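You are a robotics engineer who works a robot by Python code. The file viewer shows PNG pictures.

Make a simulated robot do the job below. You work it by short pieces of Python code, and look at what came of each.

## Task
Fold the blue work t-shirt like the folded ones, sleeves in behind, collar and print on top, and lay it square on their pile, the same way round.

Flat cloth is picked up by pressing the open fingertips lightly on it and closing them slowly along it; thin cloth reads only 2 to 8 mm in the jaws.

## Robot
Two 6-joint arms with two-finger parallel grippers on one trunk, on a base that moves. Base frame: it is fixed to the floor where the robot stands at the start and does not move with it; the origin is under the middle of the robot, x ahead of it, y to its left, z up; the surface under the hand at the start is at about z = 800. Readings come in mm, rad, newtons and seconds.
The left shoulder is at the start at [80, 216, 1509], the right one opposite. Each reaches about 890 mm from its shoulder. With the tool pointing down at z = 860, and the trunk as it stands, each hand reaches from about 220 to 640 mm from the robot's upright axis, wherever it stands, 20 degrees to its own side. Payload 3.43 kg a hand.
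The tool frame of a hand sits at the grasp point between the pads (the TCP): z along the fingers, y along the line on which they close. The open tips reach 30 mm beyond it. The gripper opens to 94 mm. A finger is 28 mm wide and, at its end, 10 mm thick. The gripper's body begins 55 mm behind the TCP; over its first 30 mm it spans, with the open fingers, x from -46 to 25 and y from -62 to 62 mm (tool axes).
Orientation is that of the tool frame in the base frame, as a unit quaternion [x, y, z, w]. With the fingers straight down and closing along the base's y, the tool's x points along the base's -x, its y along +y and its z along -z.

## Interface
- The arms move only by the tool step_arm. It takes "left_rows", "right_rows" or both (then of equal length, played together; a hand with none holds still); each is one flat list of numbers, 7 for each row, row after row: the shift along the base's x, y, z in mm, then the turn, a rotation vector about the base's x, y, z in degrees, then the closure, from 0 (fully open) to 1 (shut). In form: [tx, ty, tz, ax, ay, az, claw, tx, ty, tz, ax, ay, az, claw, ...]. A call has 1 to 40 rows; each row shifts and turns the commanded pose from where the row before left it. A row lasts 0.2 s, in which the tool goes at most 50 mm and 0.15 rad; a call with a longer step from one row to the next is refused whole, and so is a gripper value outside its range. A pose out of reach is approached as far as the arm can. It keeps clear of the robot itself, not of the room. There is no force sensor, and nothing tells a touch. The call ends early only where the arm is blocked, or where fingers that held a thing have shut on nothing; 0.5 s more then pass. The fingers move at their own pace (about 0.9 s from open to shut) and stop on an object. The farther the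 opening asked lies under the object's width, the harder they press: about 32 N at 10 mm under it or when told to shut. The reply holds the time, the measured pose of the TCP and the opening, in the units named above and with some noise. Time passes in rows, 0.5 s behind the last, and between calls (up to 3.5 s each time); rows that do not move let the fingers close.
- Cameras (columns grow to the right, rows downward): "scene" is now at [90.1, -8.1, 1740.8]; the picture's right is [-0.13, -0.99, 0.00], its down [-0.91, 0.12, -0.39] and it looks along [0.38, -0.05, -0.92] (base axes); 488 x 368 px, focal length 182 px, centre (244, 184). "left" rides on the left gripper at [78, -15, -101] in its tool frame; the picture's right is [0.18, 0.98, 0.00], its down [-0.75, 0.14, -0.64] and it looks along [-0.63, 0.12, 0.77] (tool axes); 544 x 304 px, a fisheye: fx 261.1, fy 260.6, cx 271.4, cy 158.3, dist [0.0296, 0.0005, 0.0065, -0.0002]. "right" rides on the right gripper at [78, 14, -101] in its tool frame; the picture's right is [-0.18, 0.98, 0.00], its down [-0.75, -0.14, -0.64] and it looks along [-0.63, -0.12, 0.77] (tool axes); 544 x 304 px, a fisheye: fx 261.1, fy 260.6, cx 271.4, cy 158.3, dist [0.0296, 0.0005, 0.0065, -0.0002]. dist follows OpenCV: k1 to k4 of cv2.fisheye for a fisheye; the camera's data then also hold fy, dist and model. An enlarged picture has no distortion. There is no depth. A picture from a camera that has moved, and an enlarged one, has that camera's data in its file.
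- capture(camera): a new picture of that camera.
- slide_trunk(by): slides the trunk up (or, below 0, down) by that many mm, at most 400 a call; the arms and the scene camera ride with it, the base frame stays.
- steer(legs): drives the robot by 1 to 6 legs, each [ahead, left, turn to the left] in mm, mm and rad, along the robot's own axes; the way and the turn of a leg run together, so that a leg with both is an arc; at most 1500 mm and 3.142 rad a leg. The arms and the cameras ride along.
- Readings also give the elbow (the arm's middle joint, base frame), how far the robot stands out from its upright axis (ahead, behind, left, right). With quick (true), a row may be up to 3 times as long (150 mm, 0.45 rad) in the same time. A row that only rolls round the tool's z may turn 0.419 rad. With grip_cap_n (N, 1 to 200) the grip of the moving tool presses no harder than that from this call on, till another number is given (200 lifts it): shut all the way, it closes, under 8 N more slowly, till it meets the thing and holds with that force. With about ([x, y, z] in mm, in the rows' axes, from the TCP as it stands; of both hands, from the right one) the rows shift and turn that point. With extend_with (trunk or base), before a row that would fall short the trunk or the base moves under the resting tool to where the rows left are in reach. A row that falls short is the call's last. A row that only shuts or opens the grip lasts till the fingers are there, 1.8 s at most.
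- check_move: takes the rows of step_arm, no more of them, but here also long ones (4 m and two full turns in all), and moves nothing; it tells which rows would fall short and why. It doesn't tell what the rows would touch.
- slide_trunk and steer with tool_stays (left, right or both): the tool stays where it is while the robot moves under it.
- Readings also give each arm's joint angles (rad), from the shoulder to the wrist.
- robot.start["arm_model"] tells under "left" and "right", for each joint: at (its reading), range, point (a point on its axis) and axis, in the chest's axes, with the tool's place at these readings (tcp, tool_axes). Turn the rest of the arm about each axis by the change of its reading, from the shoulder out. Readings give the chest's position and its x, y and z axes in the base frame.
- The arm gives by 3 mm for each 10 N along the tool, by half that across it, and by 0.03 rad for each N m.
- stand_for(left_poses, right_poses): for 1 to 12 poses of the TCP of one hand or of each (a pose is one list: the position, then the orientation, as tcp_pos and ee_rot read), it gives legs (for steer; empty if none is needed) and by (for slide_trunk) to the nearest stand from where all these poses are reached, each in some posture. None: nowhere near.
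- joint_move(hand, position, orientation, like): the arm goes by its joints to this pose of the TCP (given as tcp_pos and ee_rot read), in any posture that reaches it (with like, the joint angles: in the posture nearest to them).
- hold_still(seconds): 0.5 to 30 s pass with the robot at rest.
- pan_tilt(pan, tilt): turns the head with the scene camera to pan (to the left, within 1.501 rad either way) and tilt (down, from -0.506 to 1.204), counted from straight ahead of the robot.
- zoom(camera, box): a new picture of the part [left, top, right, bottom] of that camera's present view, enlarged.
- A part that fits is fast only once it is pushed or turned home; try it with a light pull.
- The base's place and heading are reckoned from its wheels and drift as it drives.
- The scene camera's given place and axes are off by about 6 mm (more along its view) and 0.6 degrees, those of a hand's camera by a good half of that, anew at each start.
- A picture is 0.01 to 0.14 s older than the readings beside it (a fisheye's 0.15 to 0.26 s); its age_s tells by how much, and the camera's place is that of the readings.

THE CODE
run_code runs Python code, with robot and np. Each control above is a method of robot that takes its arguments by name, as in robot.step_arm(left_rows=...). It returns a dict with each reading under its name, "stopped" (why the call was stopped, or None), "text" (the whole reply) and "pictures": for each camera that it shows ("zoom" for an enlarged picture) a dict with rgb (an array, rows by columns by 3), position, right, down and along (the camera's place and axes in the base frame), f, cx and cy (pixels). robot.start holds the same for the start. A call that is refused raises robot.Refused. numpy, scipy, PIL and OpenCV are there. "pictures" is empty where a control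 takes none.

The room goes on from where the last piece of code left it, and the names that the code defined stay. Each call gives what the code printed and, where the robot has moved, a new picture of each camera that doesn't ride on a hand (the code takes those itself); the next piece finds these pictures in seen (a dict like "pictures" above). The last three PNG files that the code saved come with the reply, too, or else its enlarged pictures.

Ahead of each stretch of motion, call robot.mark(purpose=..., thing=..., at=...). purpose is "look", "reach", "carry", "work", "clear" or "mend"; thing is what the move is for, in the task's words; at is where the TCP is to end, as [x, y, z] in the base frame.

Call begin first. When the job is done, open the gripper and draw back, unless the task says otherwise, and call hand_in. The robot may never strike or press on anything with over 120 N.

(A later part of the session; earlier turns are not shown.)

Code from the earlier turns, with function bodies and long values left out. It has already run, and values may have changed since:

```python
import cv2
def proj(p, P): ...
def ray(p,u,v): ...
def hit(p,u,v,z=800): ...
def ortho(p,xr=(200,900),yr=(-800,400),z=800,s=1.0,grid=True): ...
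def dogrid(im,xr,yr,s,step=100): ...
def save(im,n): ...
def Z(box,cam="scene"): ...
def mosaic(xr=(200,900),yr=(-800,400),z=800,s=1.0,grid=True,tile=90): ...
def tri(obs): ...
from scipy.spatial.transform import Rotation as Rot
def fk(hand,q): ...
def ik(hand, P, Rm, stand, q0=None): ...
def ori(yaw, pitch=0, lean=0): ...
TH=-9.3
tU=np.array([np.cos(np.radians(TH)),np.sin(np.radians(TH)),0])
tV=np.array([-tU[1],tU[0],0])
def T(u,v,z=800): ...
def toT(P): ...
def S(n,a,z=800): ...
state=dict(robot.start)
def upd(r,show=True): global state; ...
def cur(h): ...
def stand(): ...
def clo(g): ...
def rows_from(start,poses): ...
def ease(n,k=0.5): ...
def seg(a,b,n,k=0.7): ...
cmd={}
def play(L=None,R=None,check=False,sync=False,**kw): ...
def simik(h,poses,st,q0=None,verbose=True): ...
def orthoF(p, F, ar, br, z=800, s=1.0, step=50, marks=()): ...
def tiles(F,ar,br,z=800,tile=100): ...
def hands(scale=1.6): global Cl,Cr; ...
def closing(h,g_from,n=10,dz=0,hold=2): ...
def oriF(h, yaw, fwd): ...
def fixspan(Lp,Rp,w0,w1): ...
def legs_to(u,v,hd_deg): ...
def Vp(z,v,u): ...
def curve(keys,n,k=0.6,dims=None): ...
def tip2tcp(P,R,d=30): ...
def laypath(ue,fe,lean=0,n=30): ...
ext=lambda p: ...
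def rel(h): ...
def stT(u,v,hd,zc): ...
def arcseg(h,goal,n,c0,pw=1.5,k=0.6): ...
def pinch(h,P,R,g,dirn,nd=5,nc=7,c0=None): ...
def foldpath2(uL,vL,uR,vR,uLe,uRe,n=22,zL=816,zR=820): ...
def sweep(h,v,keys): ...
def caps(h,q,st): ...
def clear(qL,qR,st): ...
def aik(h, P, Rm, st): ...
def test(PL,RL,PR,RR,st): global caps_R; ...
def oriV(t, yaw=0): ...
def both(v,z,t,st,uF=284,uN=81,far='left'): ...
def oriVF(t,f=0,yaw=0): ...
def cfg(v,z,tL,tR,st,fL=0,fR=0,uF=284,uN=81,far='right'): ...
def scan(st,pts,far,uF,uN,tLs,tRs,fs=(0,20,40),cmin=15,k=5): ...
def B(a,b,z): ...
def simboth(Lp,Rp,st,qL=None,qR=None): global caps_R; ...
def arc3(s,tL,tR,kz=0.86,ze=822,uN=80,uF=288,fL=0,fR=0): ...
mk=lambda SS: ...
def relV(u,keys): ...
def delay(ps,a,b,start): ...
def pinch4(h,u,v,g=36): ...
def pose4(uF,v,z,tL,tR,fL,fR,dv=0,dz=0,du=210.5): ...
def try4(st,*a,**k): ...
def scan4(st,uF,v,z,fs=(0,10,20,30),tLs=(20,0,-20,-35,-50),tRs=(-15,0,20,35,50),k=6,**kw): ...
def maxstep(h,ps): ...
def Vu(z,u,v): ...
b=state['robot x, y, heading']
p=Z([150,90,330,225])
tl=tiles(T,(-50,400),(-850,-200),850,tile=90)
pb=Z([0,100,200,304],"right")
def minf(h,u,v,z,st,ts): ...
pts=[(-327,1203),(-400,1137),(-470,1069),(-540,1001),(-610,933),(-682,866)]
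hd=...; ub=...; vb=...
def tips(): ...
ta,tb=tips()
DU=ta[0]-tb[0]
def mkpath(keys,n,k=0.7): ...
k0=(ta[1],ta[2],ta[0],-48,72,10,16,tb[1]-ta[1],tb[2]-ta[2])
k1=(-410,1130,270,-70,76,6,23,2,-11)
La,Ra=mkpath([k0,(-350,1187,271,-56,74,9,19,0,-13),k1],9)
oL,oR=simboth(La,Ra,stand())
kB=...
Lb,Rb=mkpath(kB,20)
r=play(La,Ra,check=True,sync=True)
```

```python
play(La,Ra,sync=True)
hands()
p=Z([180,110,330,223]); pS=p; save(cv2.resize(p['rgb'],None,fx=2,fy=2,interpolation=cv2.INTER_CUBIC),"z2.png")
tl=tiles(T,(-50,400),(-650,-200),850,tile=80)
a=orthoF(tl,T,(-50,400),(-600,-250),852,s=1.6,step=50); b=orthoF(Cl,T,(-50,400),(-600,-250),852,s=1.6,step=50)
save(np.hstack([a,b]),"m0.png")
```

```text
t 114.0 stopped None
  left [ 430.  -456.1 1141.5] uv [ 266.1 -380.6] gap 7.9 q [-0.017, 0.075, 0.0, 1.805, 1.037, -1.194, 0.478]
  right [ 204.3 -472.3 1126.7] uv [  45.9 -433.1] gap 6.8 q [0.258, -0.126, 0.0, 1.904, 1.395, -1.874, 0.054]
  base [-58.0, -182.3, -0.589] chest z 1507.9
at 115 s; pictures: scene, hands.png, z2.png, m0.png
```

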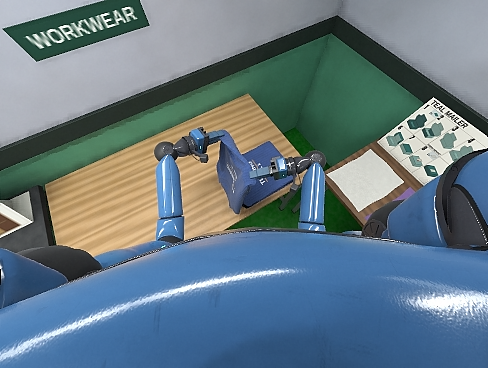

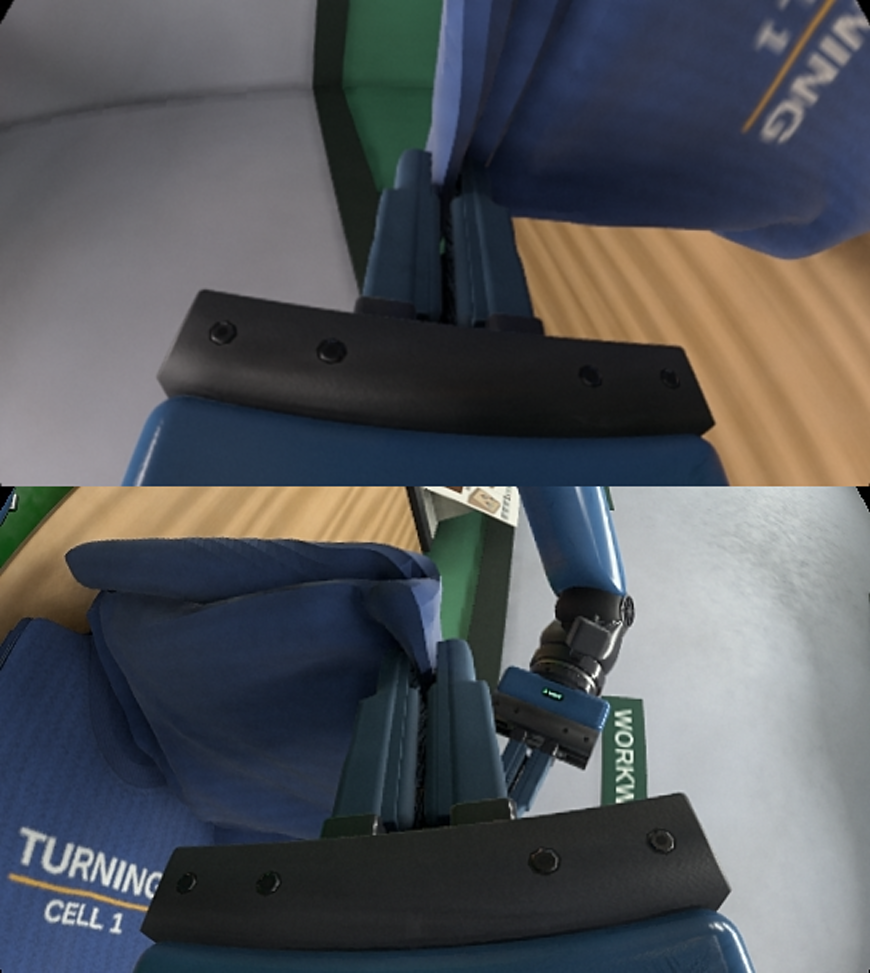

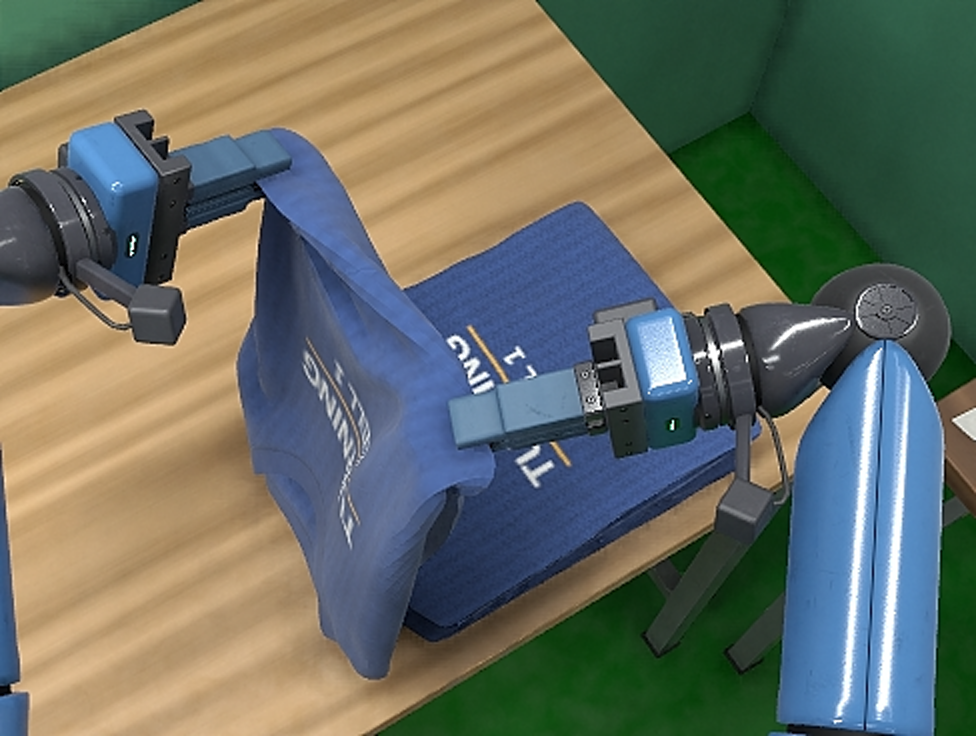

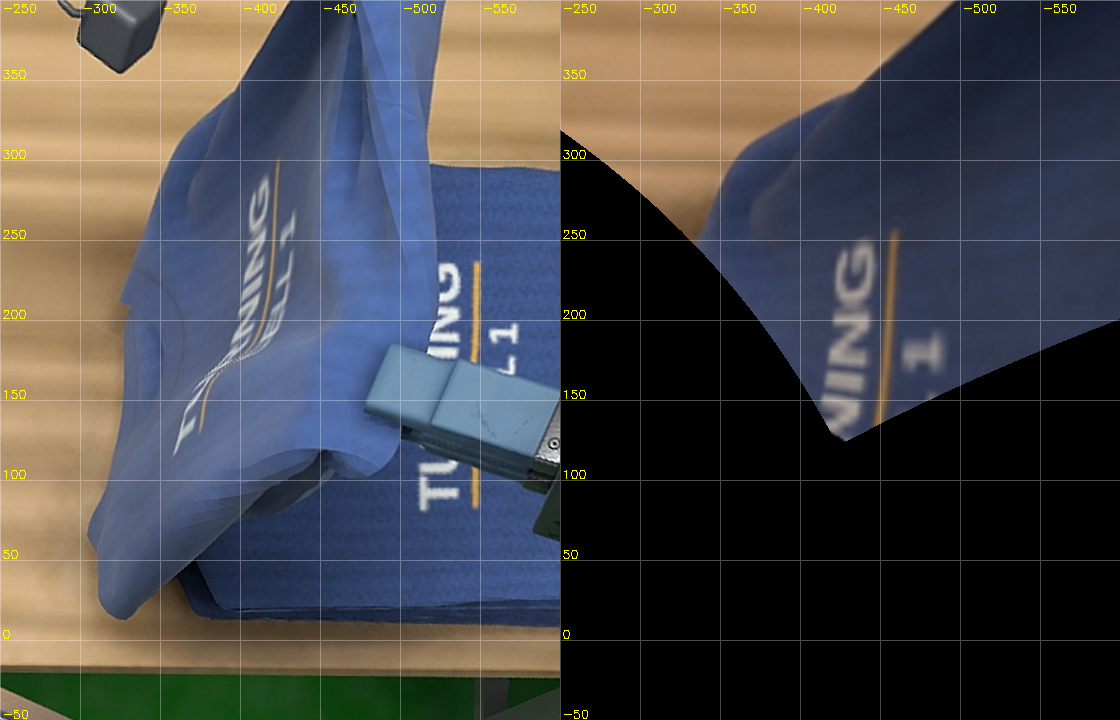

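```python
r=upd(robot.steer(legs=legs_to(-255,-452,TH-30),tool_stays="both")); cmd.clear()
if r['stopped']: print(r['text'])
print(tips())
simboth(Lb,Rb,stand()); print(maxstep('left',Lb),maxstep('right',Rb))
r=play(Lb,Rb,check=True,sync=True)
hands()
p=Z([130,110,300,238]); pS=p; save(cv2.resize(p['rgb'],None,fx=2,fy=2,interpolation=cv2.INTER_CUBIC),"z2.png")
tl=tiles(T,(-50,400),(-800,-250),850,tile=80)
save(orthoF(tl,T,(-50,400),(-800,-250),850,s=1.7,step=50),"m0.png")
```

```text
t 120.6 stopped None
  left [ 432.3 -451.7 1141.6] uv [ 267.6 -375.9] gap 7.9 q [0.873, -0.017, 0.0, 1.913, 1.307, -1.897, 0.199]
  right [ 205.7 -467.1 1126.2] uv [  46.5 -427.7] gap 6.8 q [-0.768, -0.251, 0.0, 2.018, 1.154, -0.995, 0.302]
  base [-89.0, -439.6, -0.69] chest z 1507.9
(array([ 270.55164612, -404.00589995, 1131.52487908]), array([  58.38837179, -401.03704049, 1119.39350994]))
left max err 0.0 max dq 0.17 min elbow z 1144 qmin [-0.4  -0.05  0.    0.79 -0.2  -1.88  0.2 ] qmax [ 0.84  0.53  0.    2.02  1.26 -1.35  0.96]
right max err 0.0 max dq 0.08 min elbow z 1144 qmin [-0.72 -0.25  0.    1.53  0.35 -1.7  -0.22] qmax [-0.31 -0.02  0.    2.01  1.17 -1.06  0.27]
clear [118, 125, 132, 140, 145, 144, 129, 112, 94, 79, 67, 58, 52, 49, 47, 45, 42, 42, 42, 41]
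(np.float64(28.1), np.float64(8.2)) (np.float64(23.1), np.float64(4.3))
every row is in reach
at 121 s; pictures: scene, hands.png, z2.png, m0.png
```

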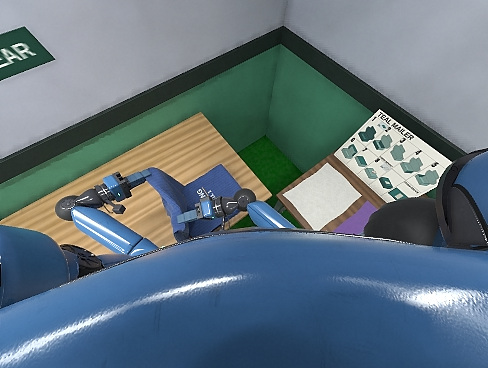

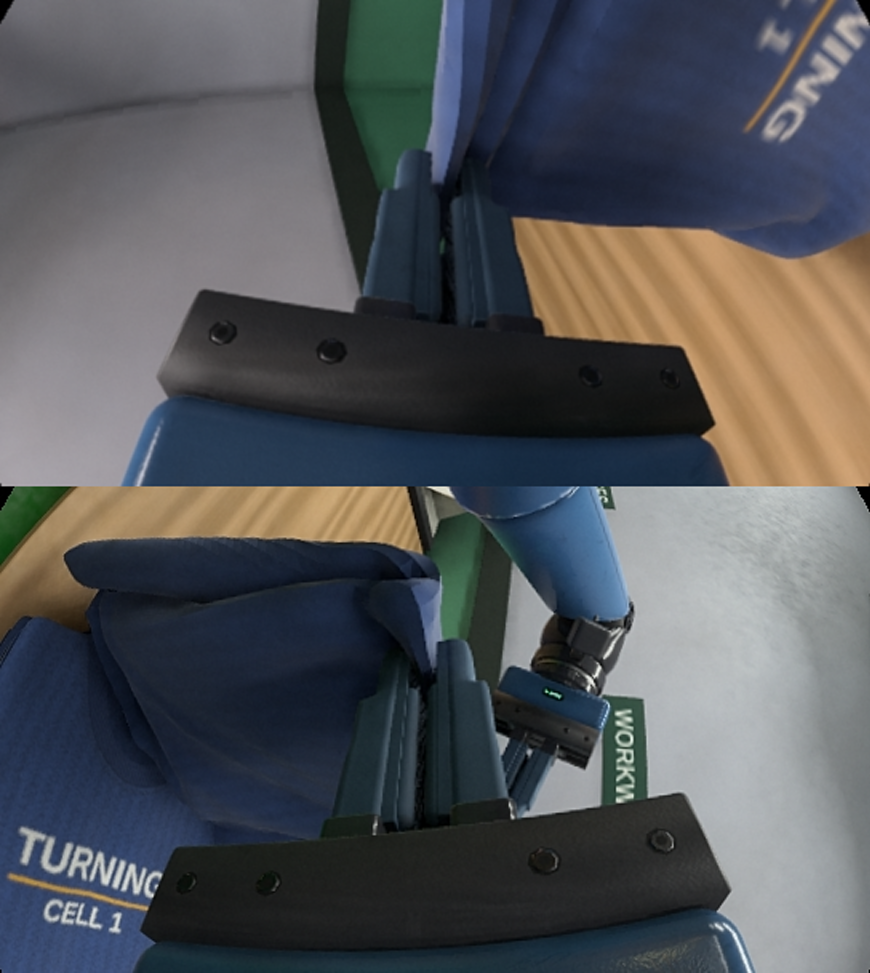

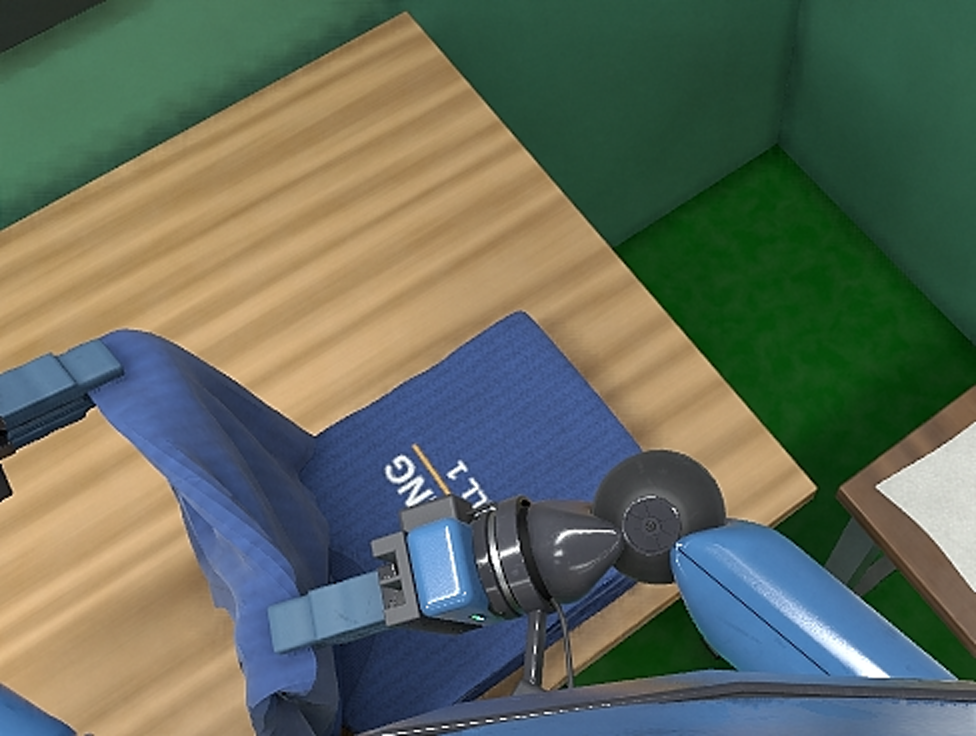

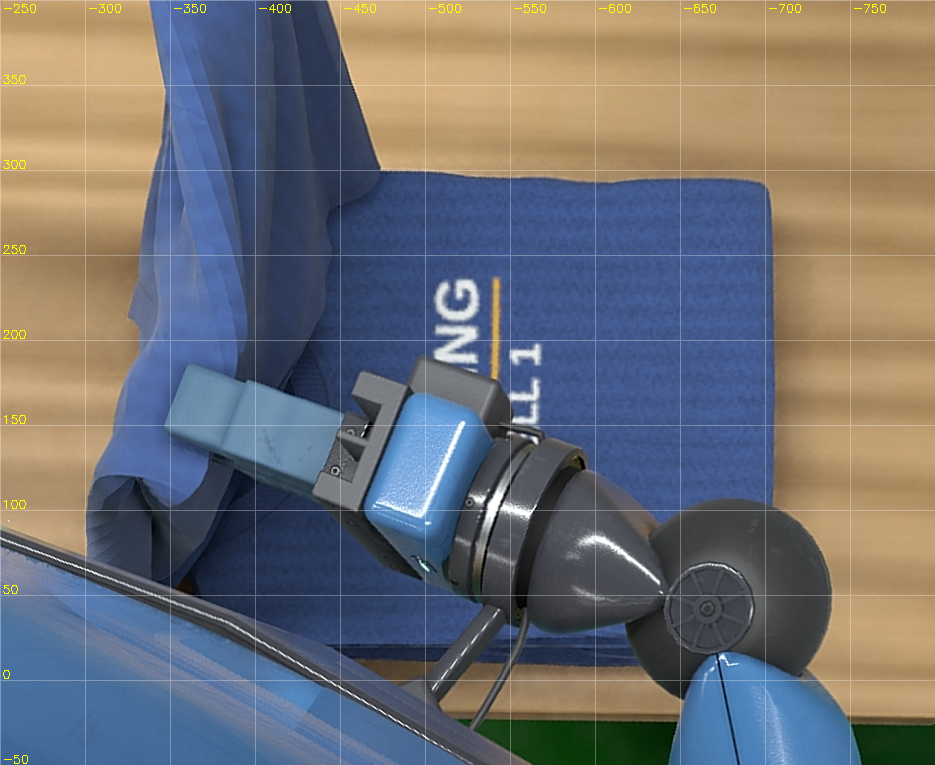

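```python
ta,tb=tips()
k1=(ta[1],ta[2],ta[0],-70,76,6,23,tb[1]-ta[1],tb[2]-ta[2])
kB=[k1,(-468,1068,270,-45,62,4,12,4,-9),(-538,1000,269.5,-15,48,5,4,6,-6),(-608,932,269,3,32,6,2,8,-4),(-653,888,269,8,22,8,2,10,-2),(-674,871,269,8,20,8,2,10,0)]
Lb,Rb=mkpath(kB,24)
r=play(Lb,Rb,check=True,sync=True)
if 'every row is in reach' in r['text']:
    play(Lb,Rb,sync=True)
    hands()
    p=Z([150,140,290,245]); pS=p; save(cv2.resize(p['rgb'],None,fx=2,fy=2,interpolation=cv2.INTER_CUBIC),"z2.png")
    tl=tiles(T,(-50,400),(-800,-250),850,tile=80)
    save(orthoF(tl,T,(-50,400),(-800,-250),860,s=1.7,step=50),"m0.png")
```

```text
every row is in reach
t 126.5 stopped None
  left [ 380.1 -747.5  903.3] uv [ 263.9 -676.2] gap 8.6 q [-0.389, 0.518, 0.0, 0.822, -0.201, -1.377, 0.948]
  right [ 175.1 -710.1  902.1] uv [  55.6 -672.5] gap 7.6 q [-0.319, -0.01, 0.0, 1.534, 0.356, -1.564, -0.208]
  base [-89.0, -439.5, -0.69] chest z 1508.1
at 127 s; pictures: scene, hands.png, z2.png, m0.png
```

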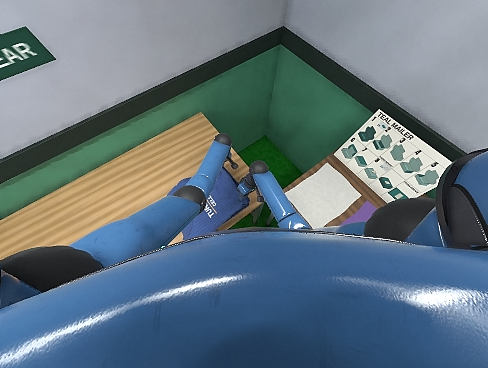

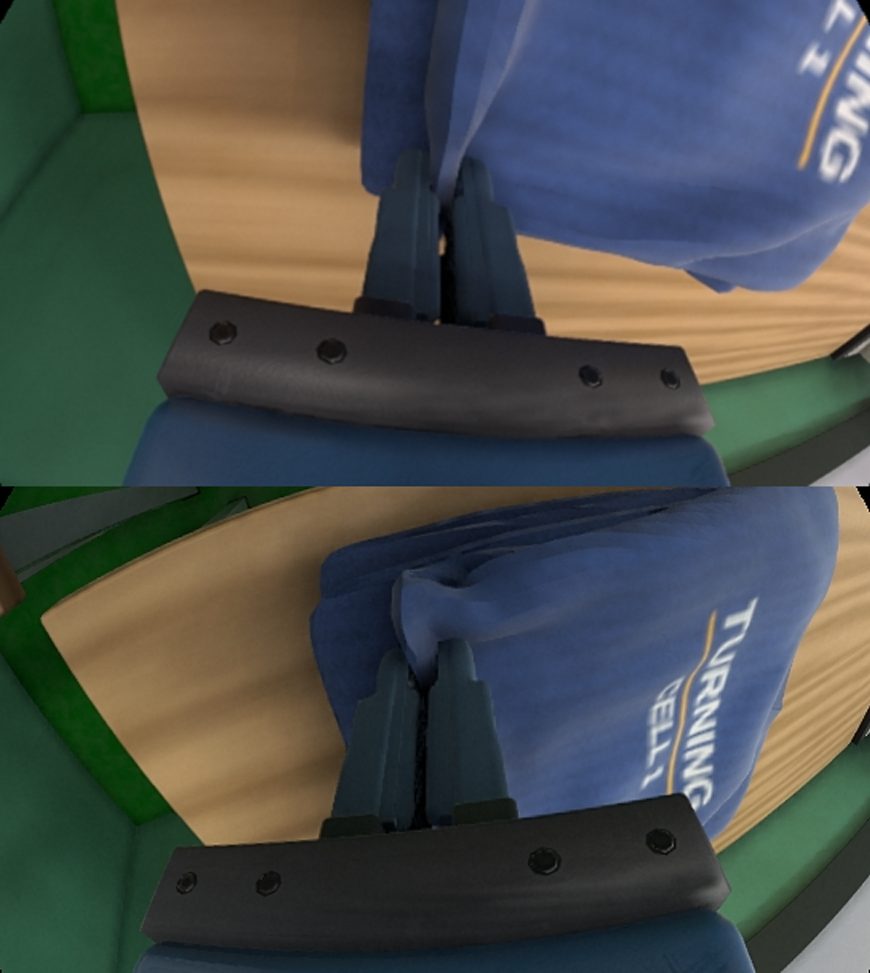

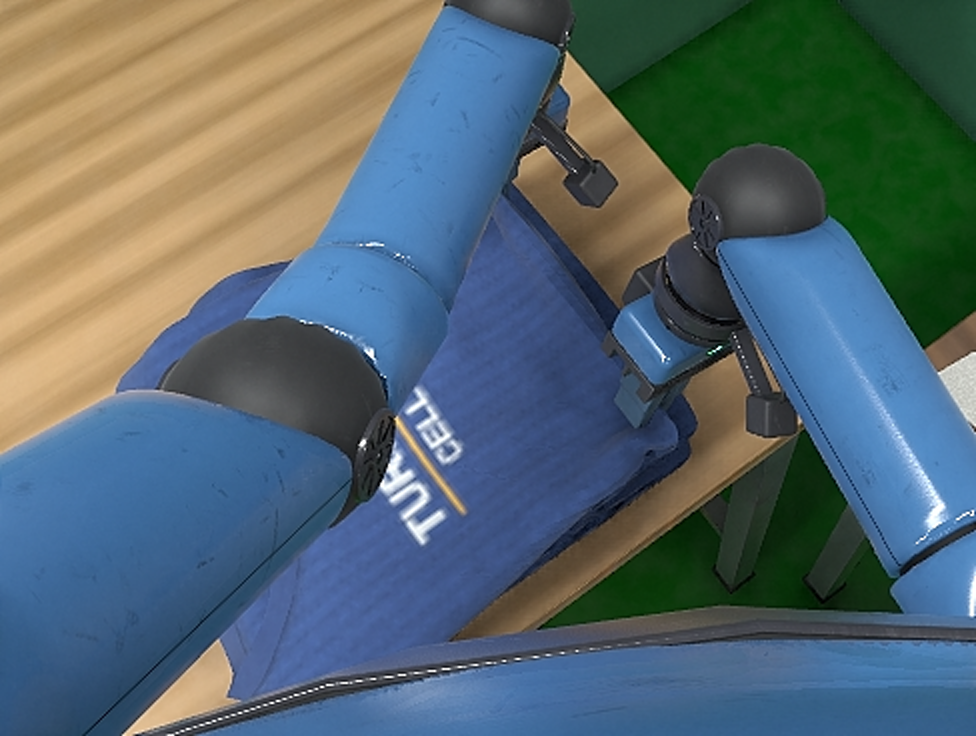

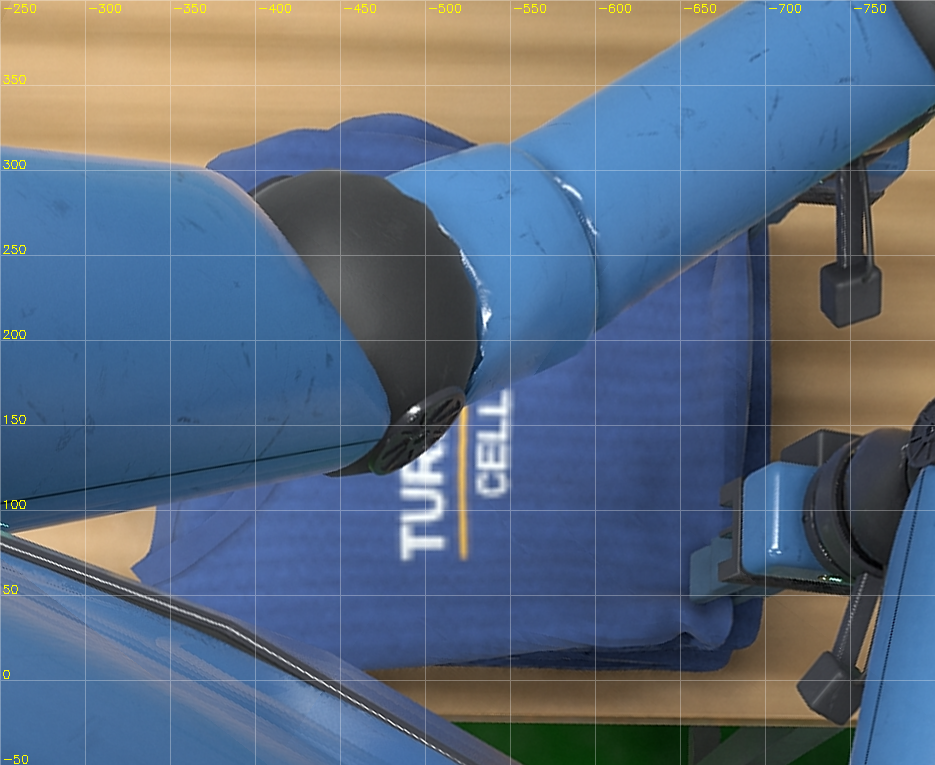

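```python
print([ (cur(h)[0]-cmd[h][0]).round(1) for h in ('left','right')])
pa=Z([330,60,544,240],"left"); pb=Z([330,0,544,200],"right"); pc=Z([160,0,380,130],"right")
save(cv2.resize(np.hstack([pa['rgb'],pb['rgb']]),None,fx=1.3,fy=1.3),"z1.png")
a=orthoF([Cl,pa],T,(-30,370),(-760,-300),865,s=1.5,step=50); b=orthoF([Cr,pc,pb],T,(-30,370),(-760,-300),865,s=1.5,step=50)
save(np.hstack([a,b]),"h.png")
p=Z([160,165,220,210]); pS2=p; save(cv2.resize(p['rgb'],None,fx=2,fy=2,interpolation=cv2.INTER_CUBIC),"z2.png")
X,res=tri([(pS,466/2,514/2),(Cr,713/1.6,(612-486.4)/1.6)]); print(toT(X),X[2],res)
```

```text
[array([-0.6,  2. ,  2.9]), array([0.1, 1.8, 2.9])]
[  63.99087804 -522.68070158] 887.0033046570674 [np.float64(1.5949559689019863), np.float64(1.5949559689020303)]
at 127 s; pictures: z1.png, h.png, z2.png
```

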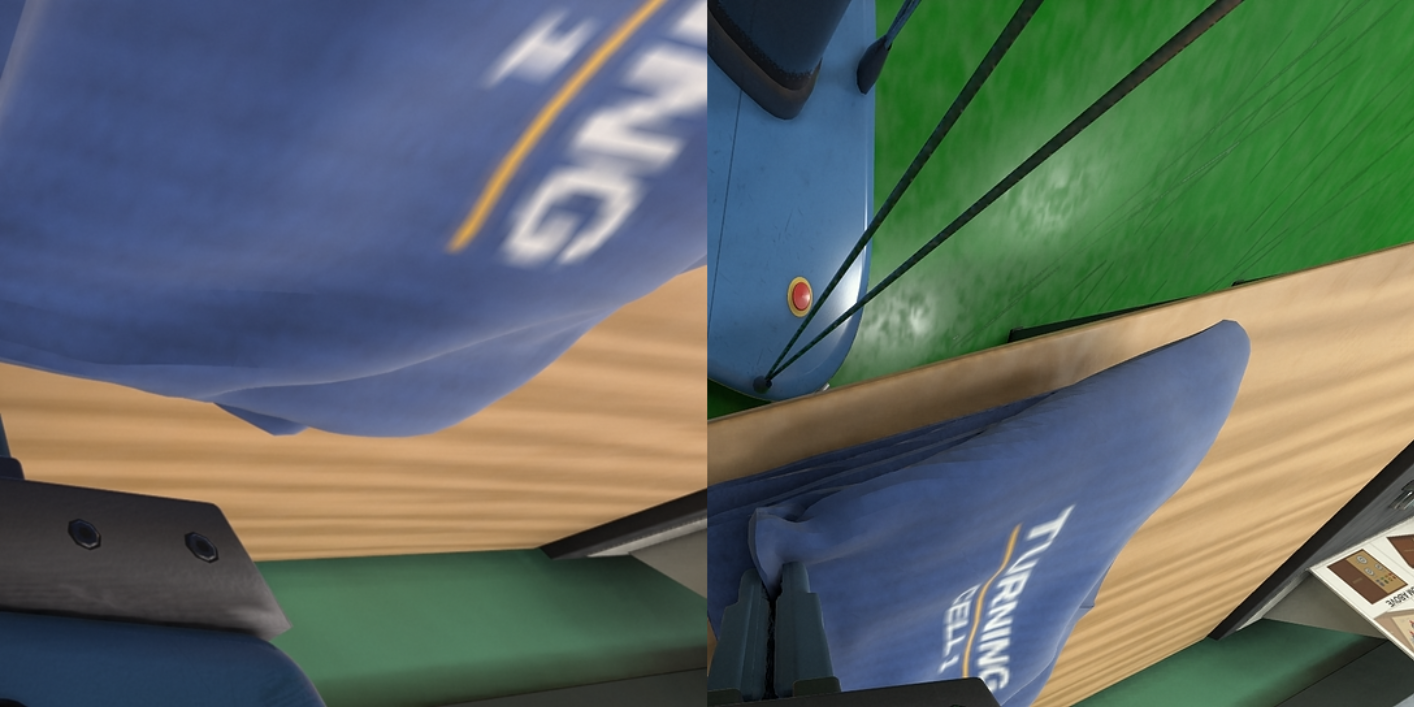

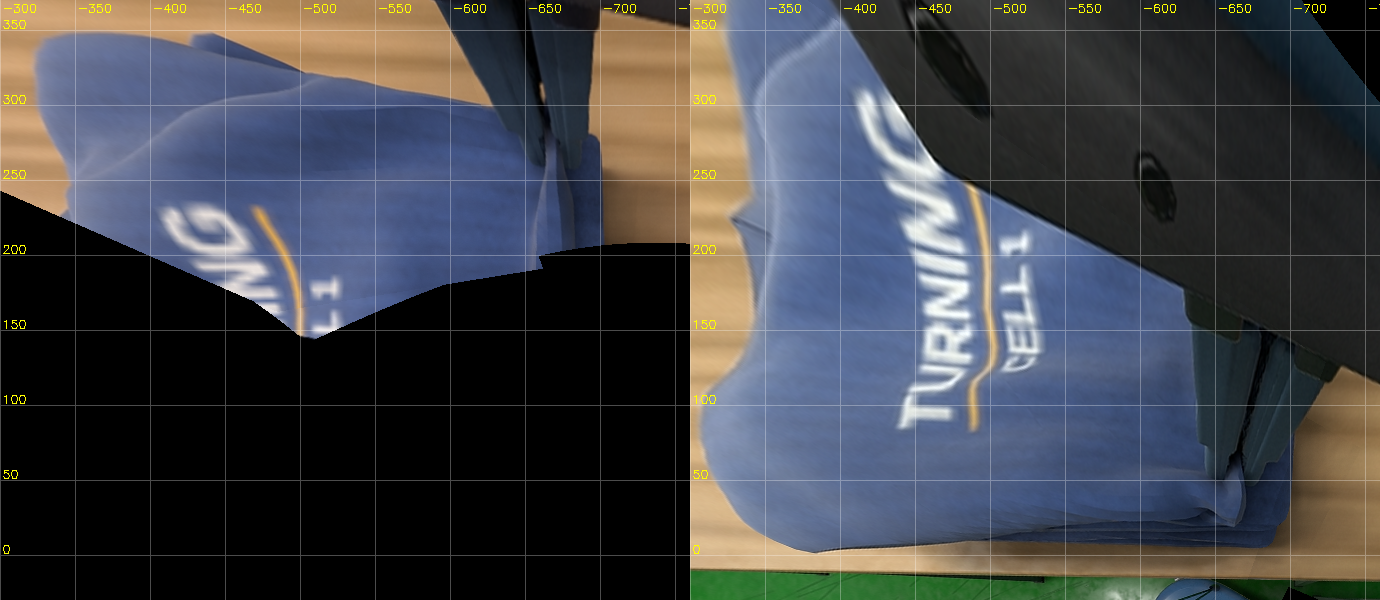

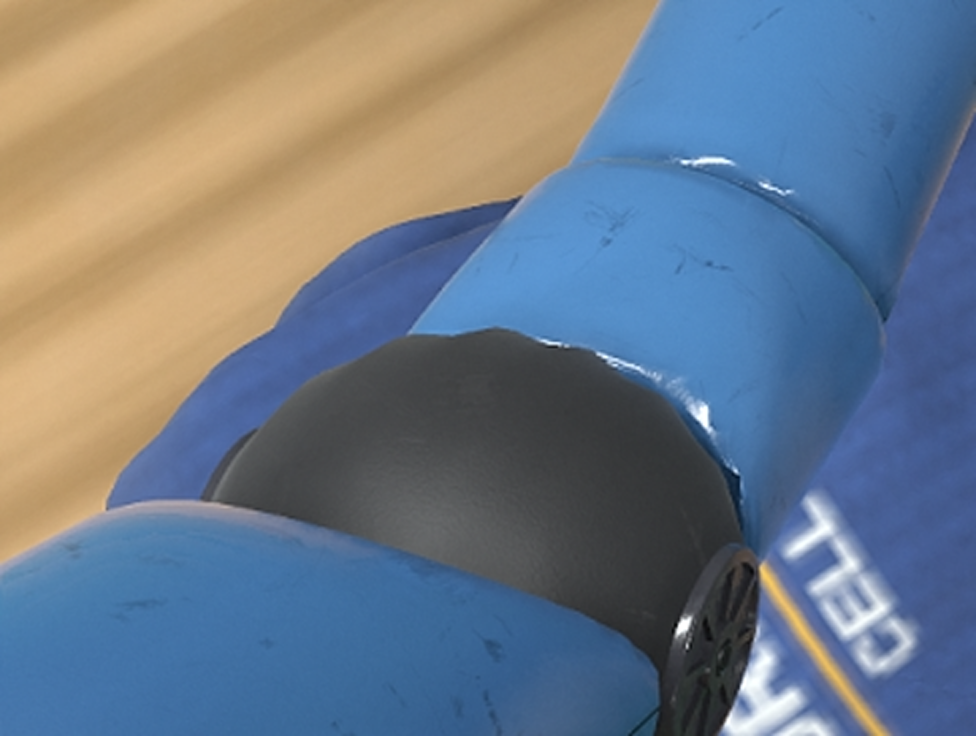

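```python
def ncc_depth(pA,pB,u,v,zs=np.arange(850,915,1.5),half=22):
    # height of the patch that pA sees around (u,v): best match between two views
    best=(-2,None); out=[]
    for z in zs:
        a=orthoF(pA,T,(u-half,u+half),(v-half,v+half),z,s=1.5,step=0).astype(float).mean(2); b=orthoF(pB,T,(u-half,u+half),(v-half,v+half),z,s=1.5,step=0).astype(float).mean(2)
        a-=a.mean(); b-=b.mean(); c=(a*b).sum()/np.sqrt((a*a).sum()*(b*b).sum()+1e-9); out.append(c)
    i=int(np.argmax(out)); return float(zs[i]),round(out[i],2)
pr=Z([380,50,520,220],"right"); plz=Z([440,0,544,130],"left")
for u,v in [(80,-505),(110,-505),(130,-535),(150,-535)]: print(u,v,ncc_depth(pS,[Cr,pr],u,v))
for u,v in [(180,-535),(190,-520),(210,-510)]: print(u,v,ncc_depth([Cl,plz],[Cr,pr],u,v))
ims=[np.hstack([orthoF(p,T,(30,260),(-600,-430),z,s=1.6,step=50) for p in (pS,[Cr,pr],[Cl,plz])]) for z in (875,890)]
save(np.vstack(ims),"h.png")
```

```text
80 -505 (887.5, np.float64(0.67))
110 -505 (886.0, np.float64(0.38))
130 -535 (880.0, np.float64(0.55))
150 -535 (883.0, np.float64(0.51))
180 -535 (866.5, np.float64(0.74))
190 -520 (889.0, np.float64(0.58))
210 -510 (886.0, np.float64(0.7))
at 127 s; pictures: h.png
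```

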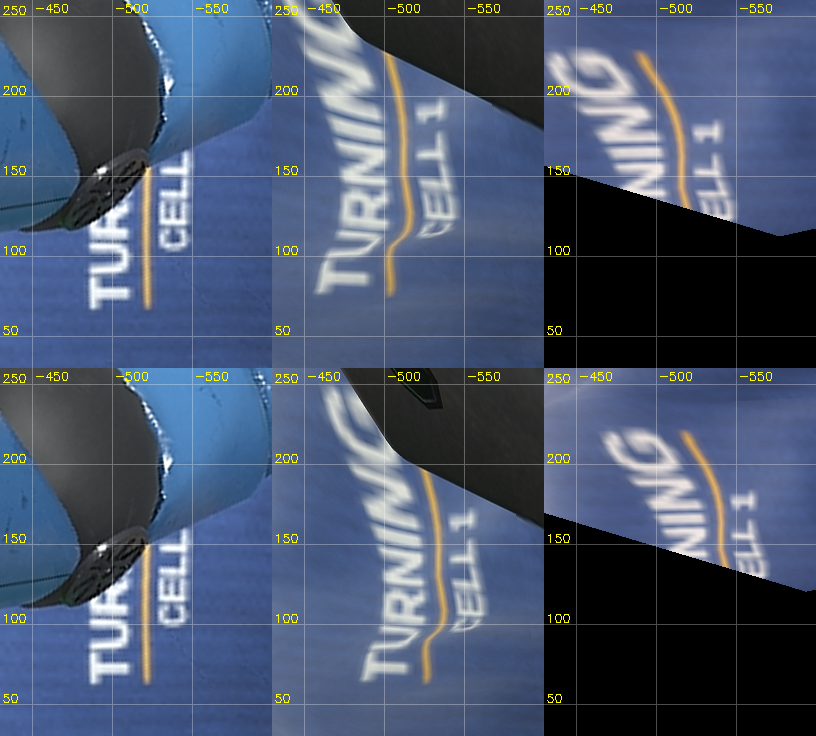

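```python
def shift(h,ds):
    P,R,c=cmd[h]; return [(P+du*tU+dv*tV+np.array([0,0,dz]),R,c) for du,dv,dz in ds]
ds=[(0,-1,5),(0,-5,8),(0,-10,8),(0,-14,7),(0,-15,5)]
Lp=shift('left',ds); Rp=shift('right',ds)
r=play(Lp,Rp,check=True)
if 'every row is in reach' in r['text']:
    play(Lp,Rp)
    print([ (cur(h)[0]-cmd[h][0]).round(1) for h in ('left','right')], tips())
    hands()
    tl=tiles(T,(-50,400),(-800,-250),850,tile=80)
    save(orthoF(tl,T,(-50,400),(-800,-250),870,s=1.7,step=50),"m0.png")
```

```text
every row is in reach
t 128.1 stopped None
  left [ 377.6 -763.8  906.3] uv [ 264.1 -692.7] gap 7.9 q [-0.407, 0.564, 0.0, 0.756, -0.197, -1.354, 0.969]
  right [ 172.3 -726.3  905.5] uv [  55.4 -688.9] gap 6.8 q [-0.278, -0.005, 0.0, 1.541, 0.349, -1.59, -0.241]
  base [-89.0, -439.7, -0.69] chest z 1508.0
[array([-0.7,  0.5,  0.9]), array([-0.3,  0.4,  1.3])] (array([ 268.18026894, -688.59106586,  876.87382594]), array([  56.45894736, -678.58351552,  877.3525182 ]))
at 131 s; pictures: scene, hands.png, m0.png
```

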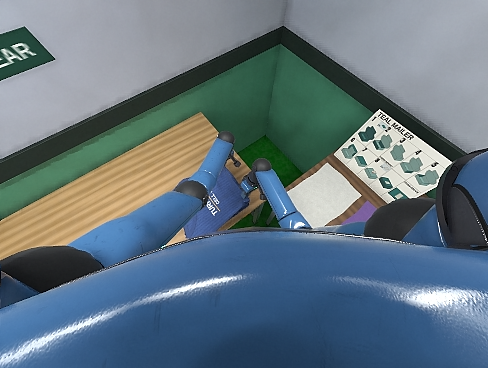

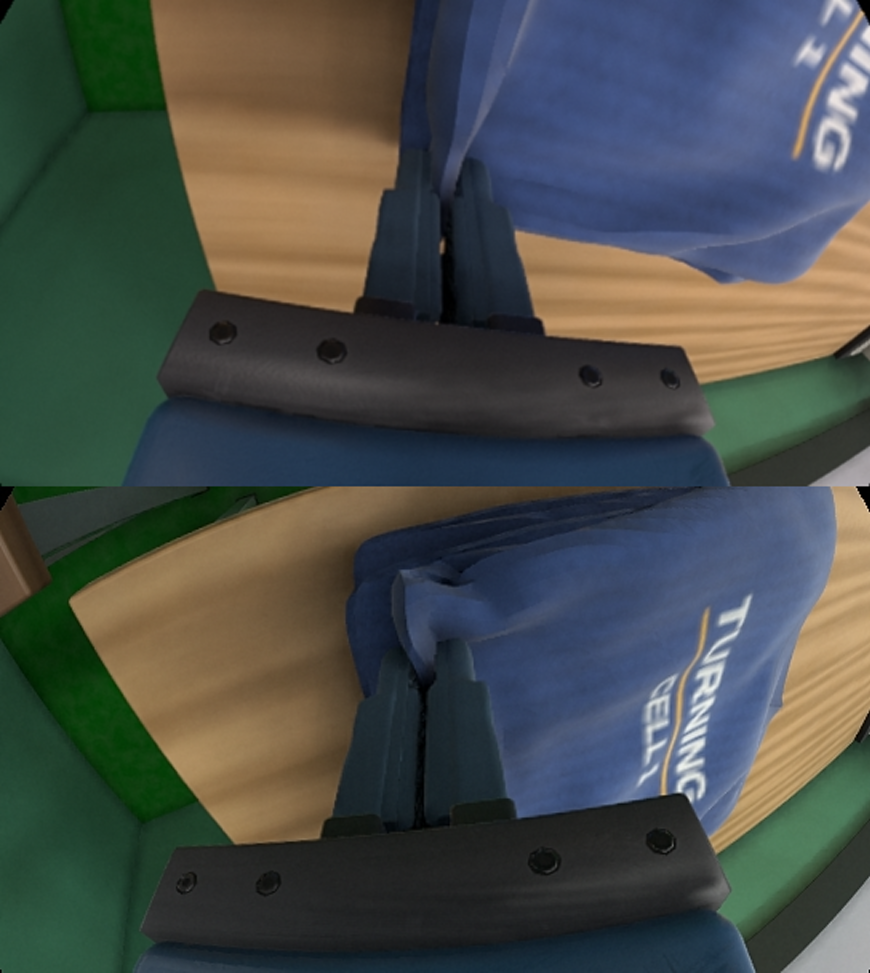

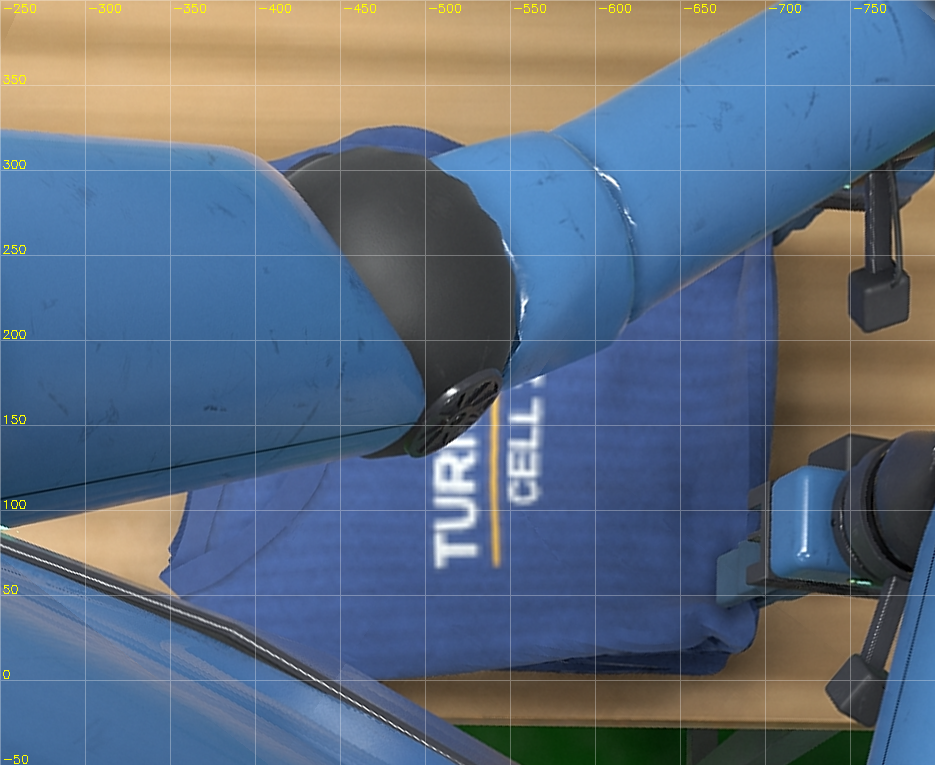

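```python
def rel4(h):
    P,R,_=cmd[h]; out=[]
    for dv,dz,g in [(-5,2,18),(-10,4,28),(-12,6,32),(-15,11,34),(-19,20,36),(-23,36,40),(-22,62,50),(-12,92,62),(5,120,74),(18,136,80)]:
        out.append((P+dv*tV+np.array([0,0,dz]),R,clo(g)))
    return out
Lp,Rp=rel4('left'),rel4('right')
simboth(Lp,Rp,stand())
r=play(Lp,Rp,check=True)
if 'every row is in reach' in r['text']:
    robot.mark(purpose="clear",thing="folded blue work t-shirt on the pile",at=Lp[-1][0].tolist())
    play(Lp,Rp)
    hands()
    pa=Z([200,0,544,200],"left"); pb=Z([180,0,544,220],"right")
    a=orthoF([Cl,pa],T,(-30,370),(-760,-300),875,s=1.5,step=50); b=orthoF([Cr,pb],T,(-30,370),(-760,-300),875,s=1.5,step=50)
    save(np.hstack([a,b]),"h.png")
    p=Z([150,140,290,245]); pS=p; save(cv2.resize(p['rgb'],None,fx=2,fy=2,interpolation=cv2.INTER_CUBIC),"z2.png")
```

```text
left max err 0.0 max dq 0.16 min elbow z 1197 qmin [-0.44  0.44  0.    0.74 -0.2  -1.85  0.85] qmax [-0.39  0.59  0.    1.39 -0.19 -1.35  0.99]
right max err 0.0 max dq 0.09 min elbow z 1145 qmin [-0.33 -0.01  0.    1.55  0.35 -1.97 -0.27] qmax [-0.22 -0.    0.    1.96  0.38 -1.6  -0.04]
clear [42, 42, 42, 42, 42, 42, 42, 42, 42, 42]
every row is in reach
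t 136.3 stopped None
  left [ 380.8 -746.7 1041.1] uv [ 264.5 -675.3] gap 79.6 q [-0.386, 0.456, 0.0, 1.368, -0.202, -1.845, 0.846]
  right [ 175.6 -709.3 1040.2] uv [  55.9 -671.6] gap 79.9 q [-0.333, 0.007, 0.0, 1.957, 0.377, -1.969, -0.04]
  base [-89.0, -439.7, -0.69] chest z 1507.9
at 136 s; pictures: scene, hands.png, h.png, z2.png
```

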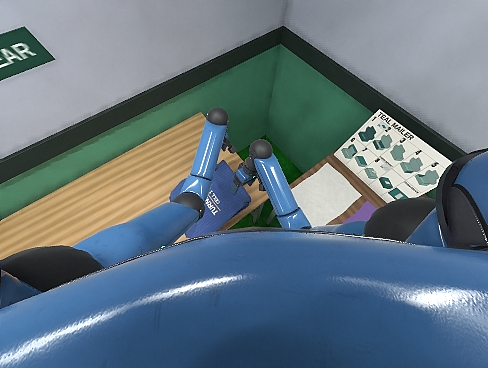

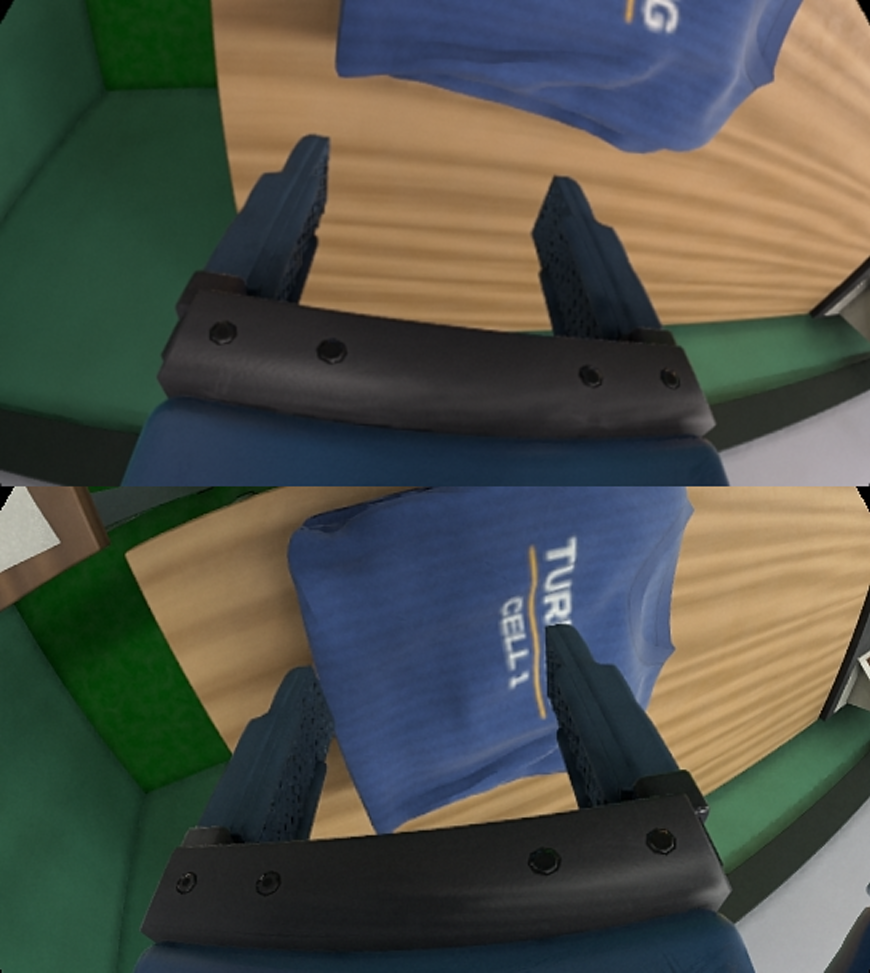

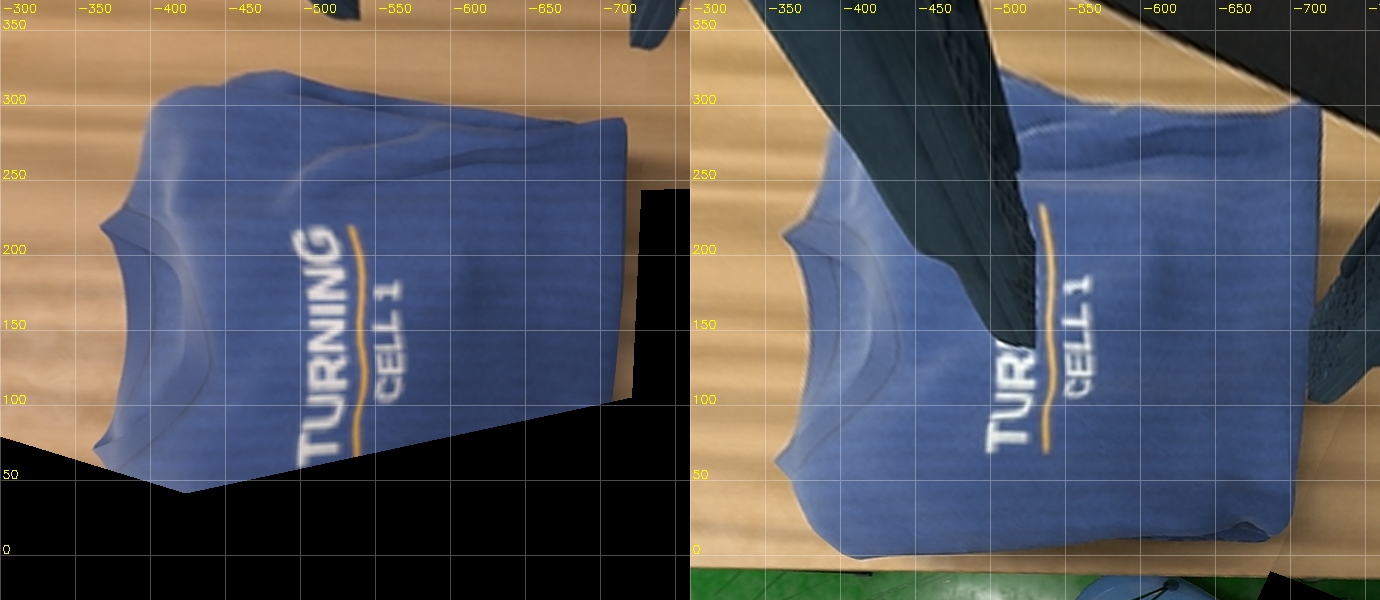

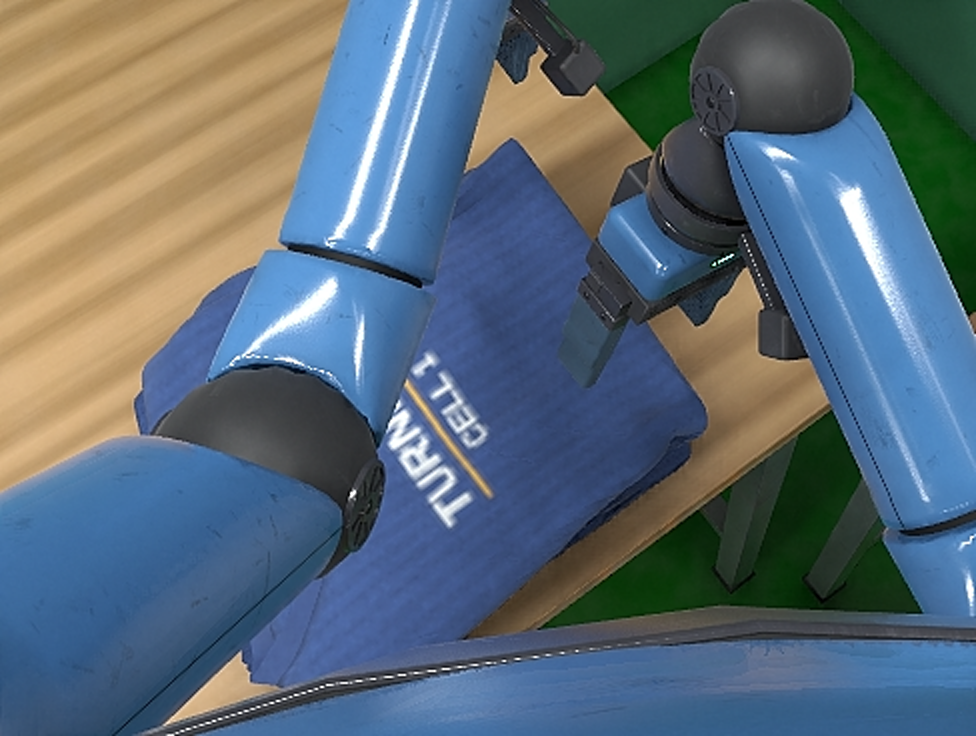

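```python
gL=(T(230,-150,1060),oriVF(-25,10),0); gR=(T(-20,-760,1080),oriVF(15,15),0)
Lp=seg((*cur('left'),clo(80)),gL,16,0.7); Rp=seg((*cur('right'),clo(80)),gR,16,0.7)
Lp=[(P+np.array([0,0,25*np.sin(np.pi*s)]),Rot.from_rotvec(-tV*np.radians(8*np.sin(np.pi*s))).as_matrix()@R,c) for (P,R,c),s in zip(Lp,ease(16,0.7))]
simboth(Lp,Rp,stand()); print(maxstep('left',Lp))
r=play(Lp,Rp,check=True,sync=True)
```

```text
left max err 16.2 max dq 0.21 min elbow z 1144 qmin [-0.37 -0.21  0.    1.46 -0.21 -2.01 -0.46] qmax [ 1.26  0.4   0.    2.29  0.51 -1.76  0.83]
right max err 0.0 max dq 0.03 min elbow z 1144 qmin [-0.33 -0.21  0.    1.98  0.37 -1.97 -0.36] qmax [ 0.04 -0.01  0.    2.3   0.39 -1.97 -0.05]
clear [43, 45, 55, 78, 113, 158, 208, 262, 294, 287, 288, 300, 307, 307, 307, 307]
(np.float64(45.9), np.float64(3.0))
left hand would fall short: row 14, 15, 16 (row 14: joint 5 at its end (1 is at the shoulder); short by 10.0 mm and 0.017 rad; no clear posture reaches the last pose from here; it does with the base -71.0 mm ahead and 71.0 to the left; it does with the tool turned by [0.262, -0.017, 0.035] rad about the base axes; with extend_with the robot looks for a place from which the rows are in reach)
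at 136 s; pictures: scene
```

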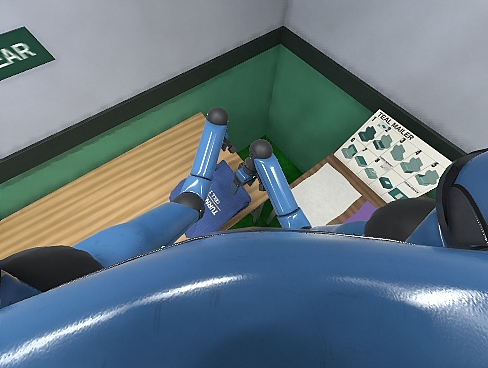

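```python
gL=(T(260,-215,1045),oriVF(-22,18),0)
Lp=seg((*cur('left'),clo(80)),gL,15,0.7); Rp=seg((*cur('right'),clo(80)),gR,15,0.7)
simboth(Lp,Rp,stand()); print(maxstep('left',Lp))
r=play(Lp,Rp,check=True,sync=True)
if 'every row is in reach' in r['text']:
    robot.mark(purpose="clear",thing="folded blue work t-shirt on the pile",at=gL[0].tolist())
    play(Lp,Rp,sync=True)
    Cl0,Cr0=Cl,Cr
    hands()
    tl=tiles(T,(-50,400),(-800,-250),850,tile=70)
    save(orthoF(tl,T,(-50,400),(-800,-250),872,s=1.8,step=50),"m0.png")
    pa=Z([0,0,260,200],"left"); pb=Z([280,0,500,180],"right")
    save(cv2.resize(np.hstack([pa['rgb'],pb['rgb']]),None,fx=1.3,fy=1.3),"z1.png")
```

```text
left max err 0.0 max dq 0.17 min elbow z 1144 qmin [-0.37 -0.18  0.    1.44 -0.2  -1.86 -0.32] qmax [ 1.07  0.41  0.    2.15  0.5  -1.71  0.83]
right max err 0.0 max dq 0.04 min elbow z 1144 qmin [-0.33 -0.21  0.    1.98  0.37 -1.97 -0.36] qmax [ 0.04 -0.01  0.    2.3   0.39 -1.97 -0.05]
clear [45, 48, 61, 85, 120, 164, 212, 263, 302, 295, 291, 293, 299, 305, 307]
(np.float64(42.9), np.float64(3.0))
every row is in reach
t 140.3 stopped None
  left [ 450.8 -291.7 1045.3] uv [ 260. -215.] gap 92.5 q [1.054, -0.084, 0.0, 2.032, 0.499, -1.817, -0.311]
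  right [  86.1 -783.4 1080.2] uv [ -20.4 -759.2] gap 91.4 q [0.037, -0.201, 0.0, 2.292, 0.393, -1.969, -0.354]
  base [-89.0, -439.7, -0.69] chest z 1507.9
at 140 s; pictures: scene, hands.png, m0.png, z1.png
```

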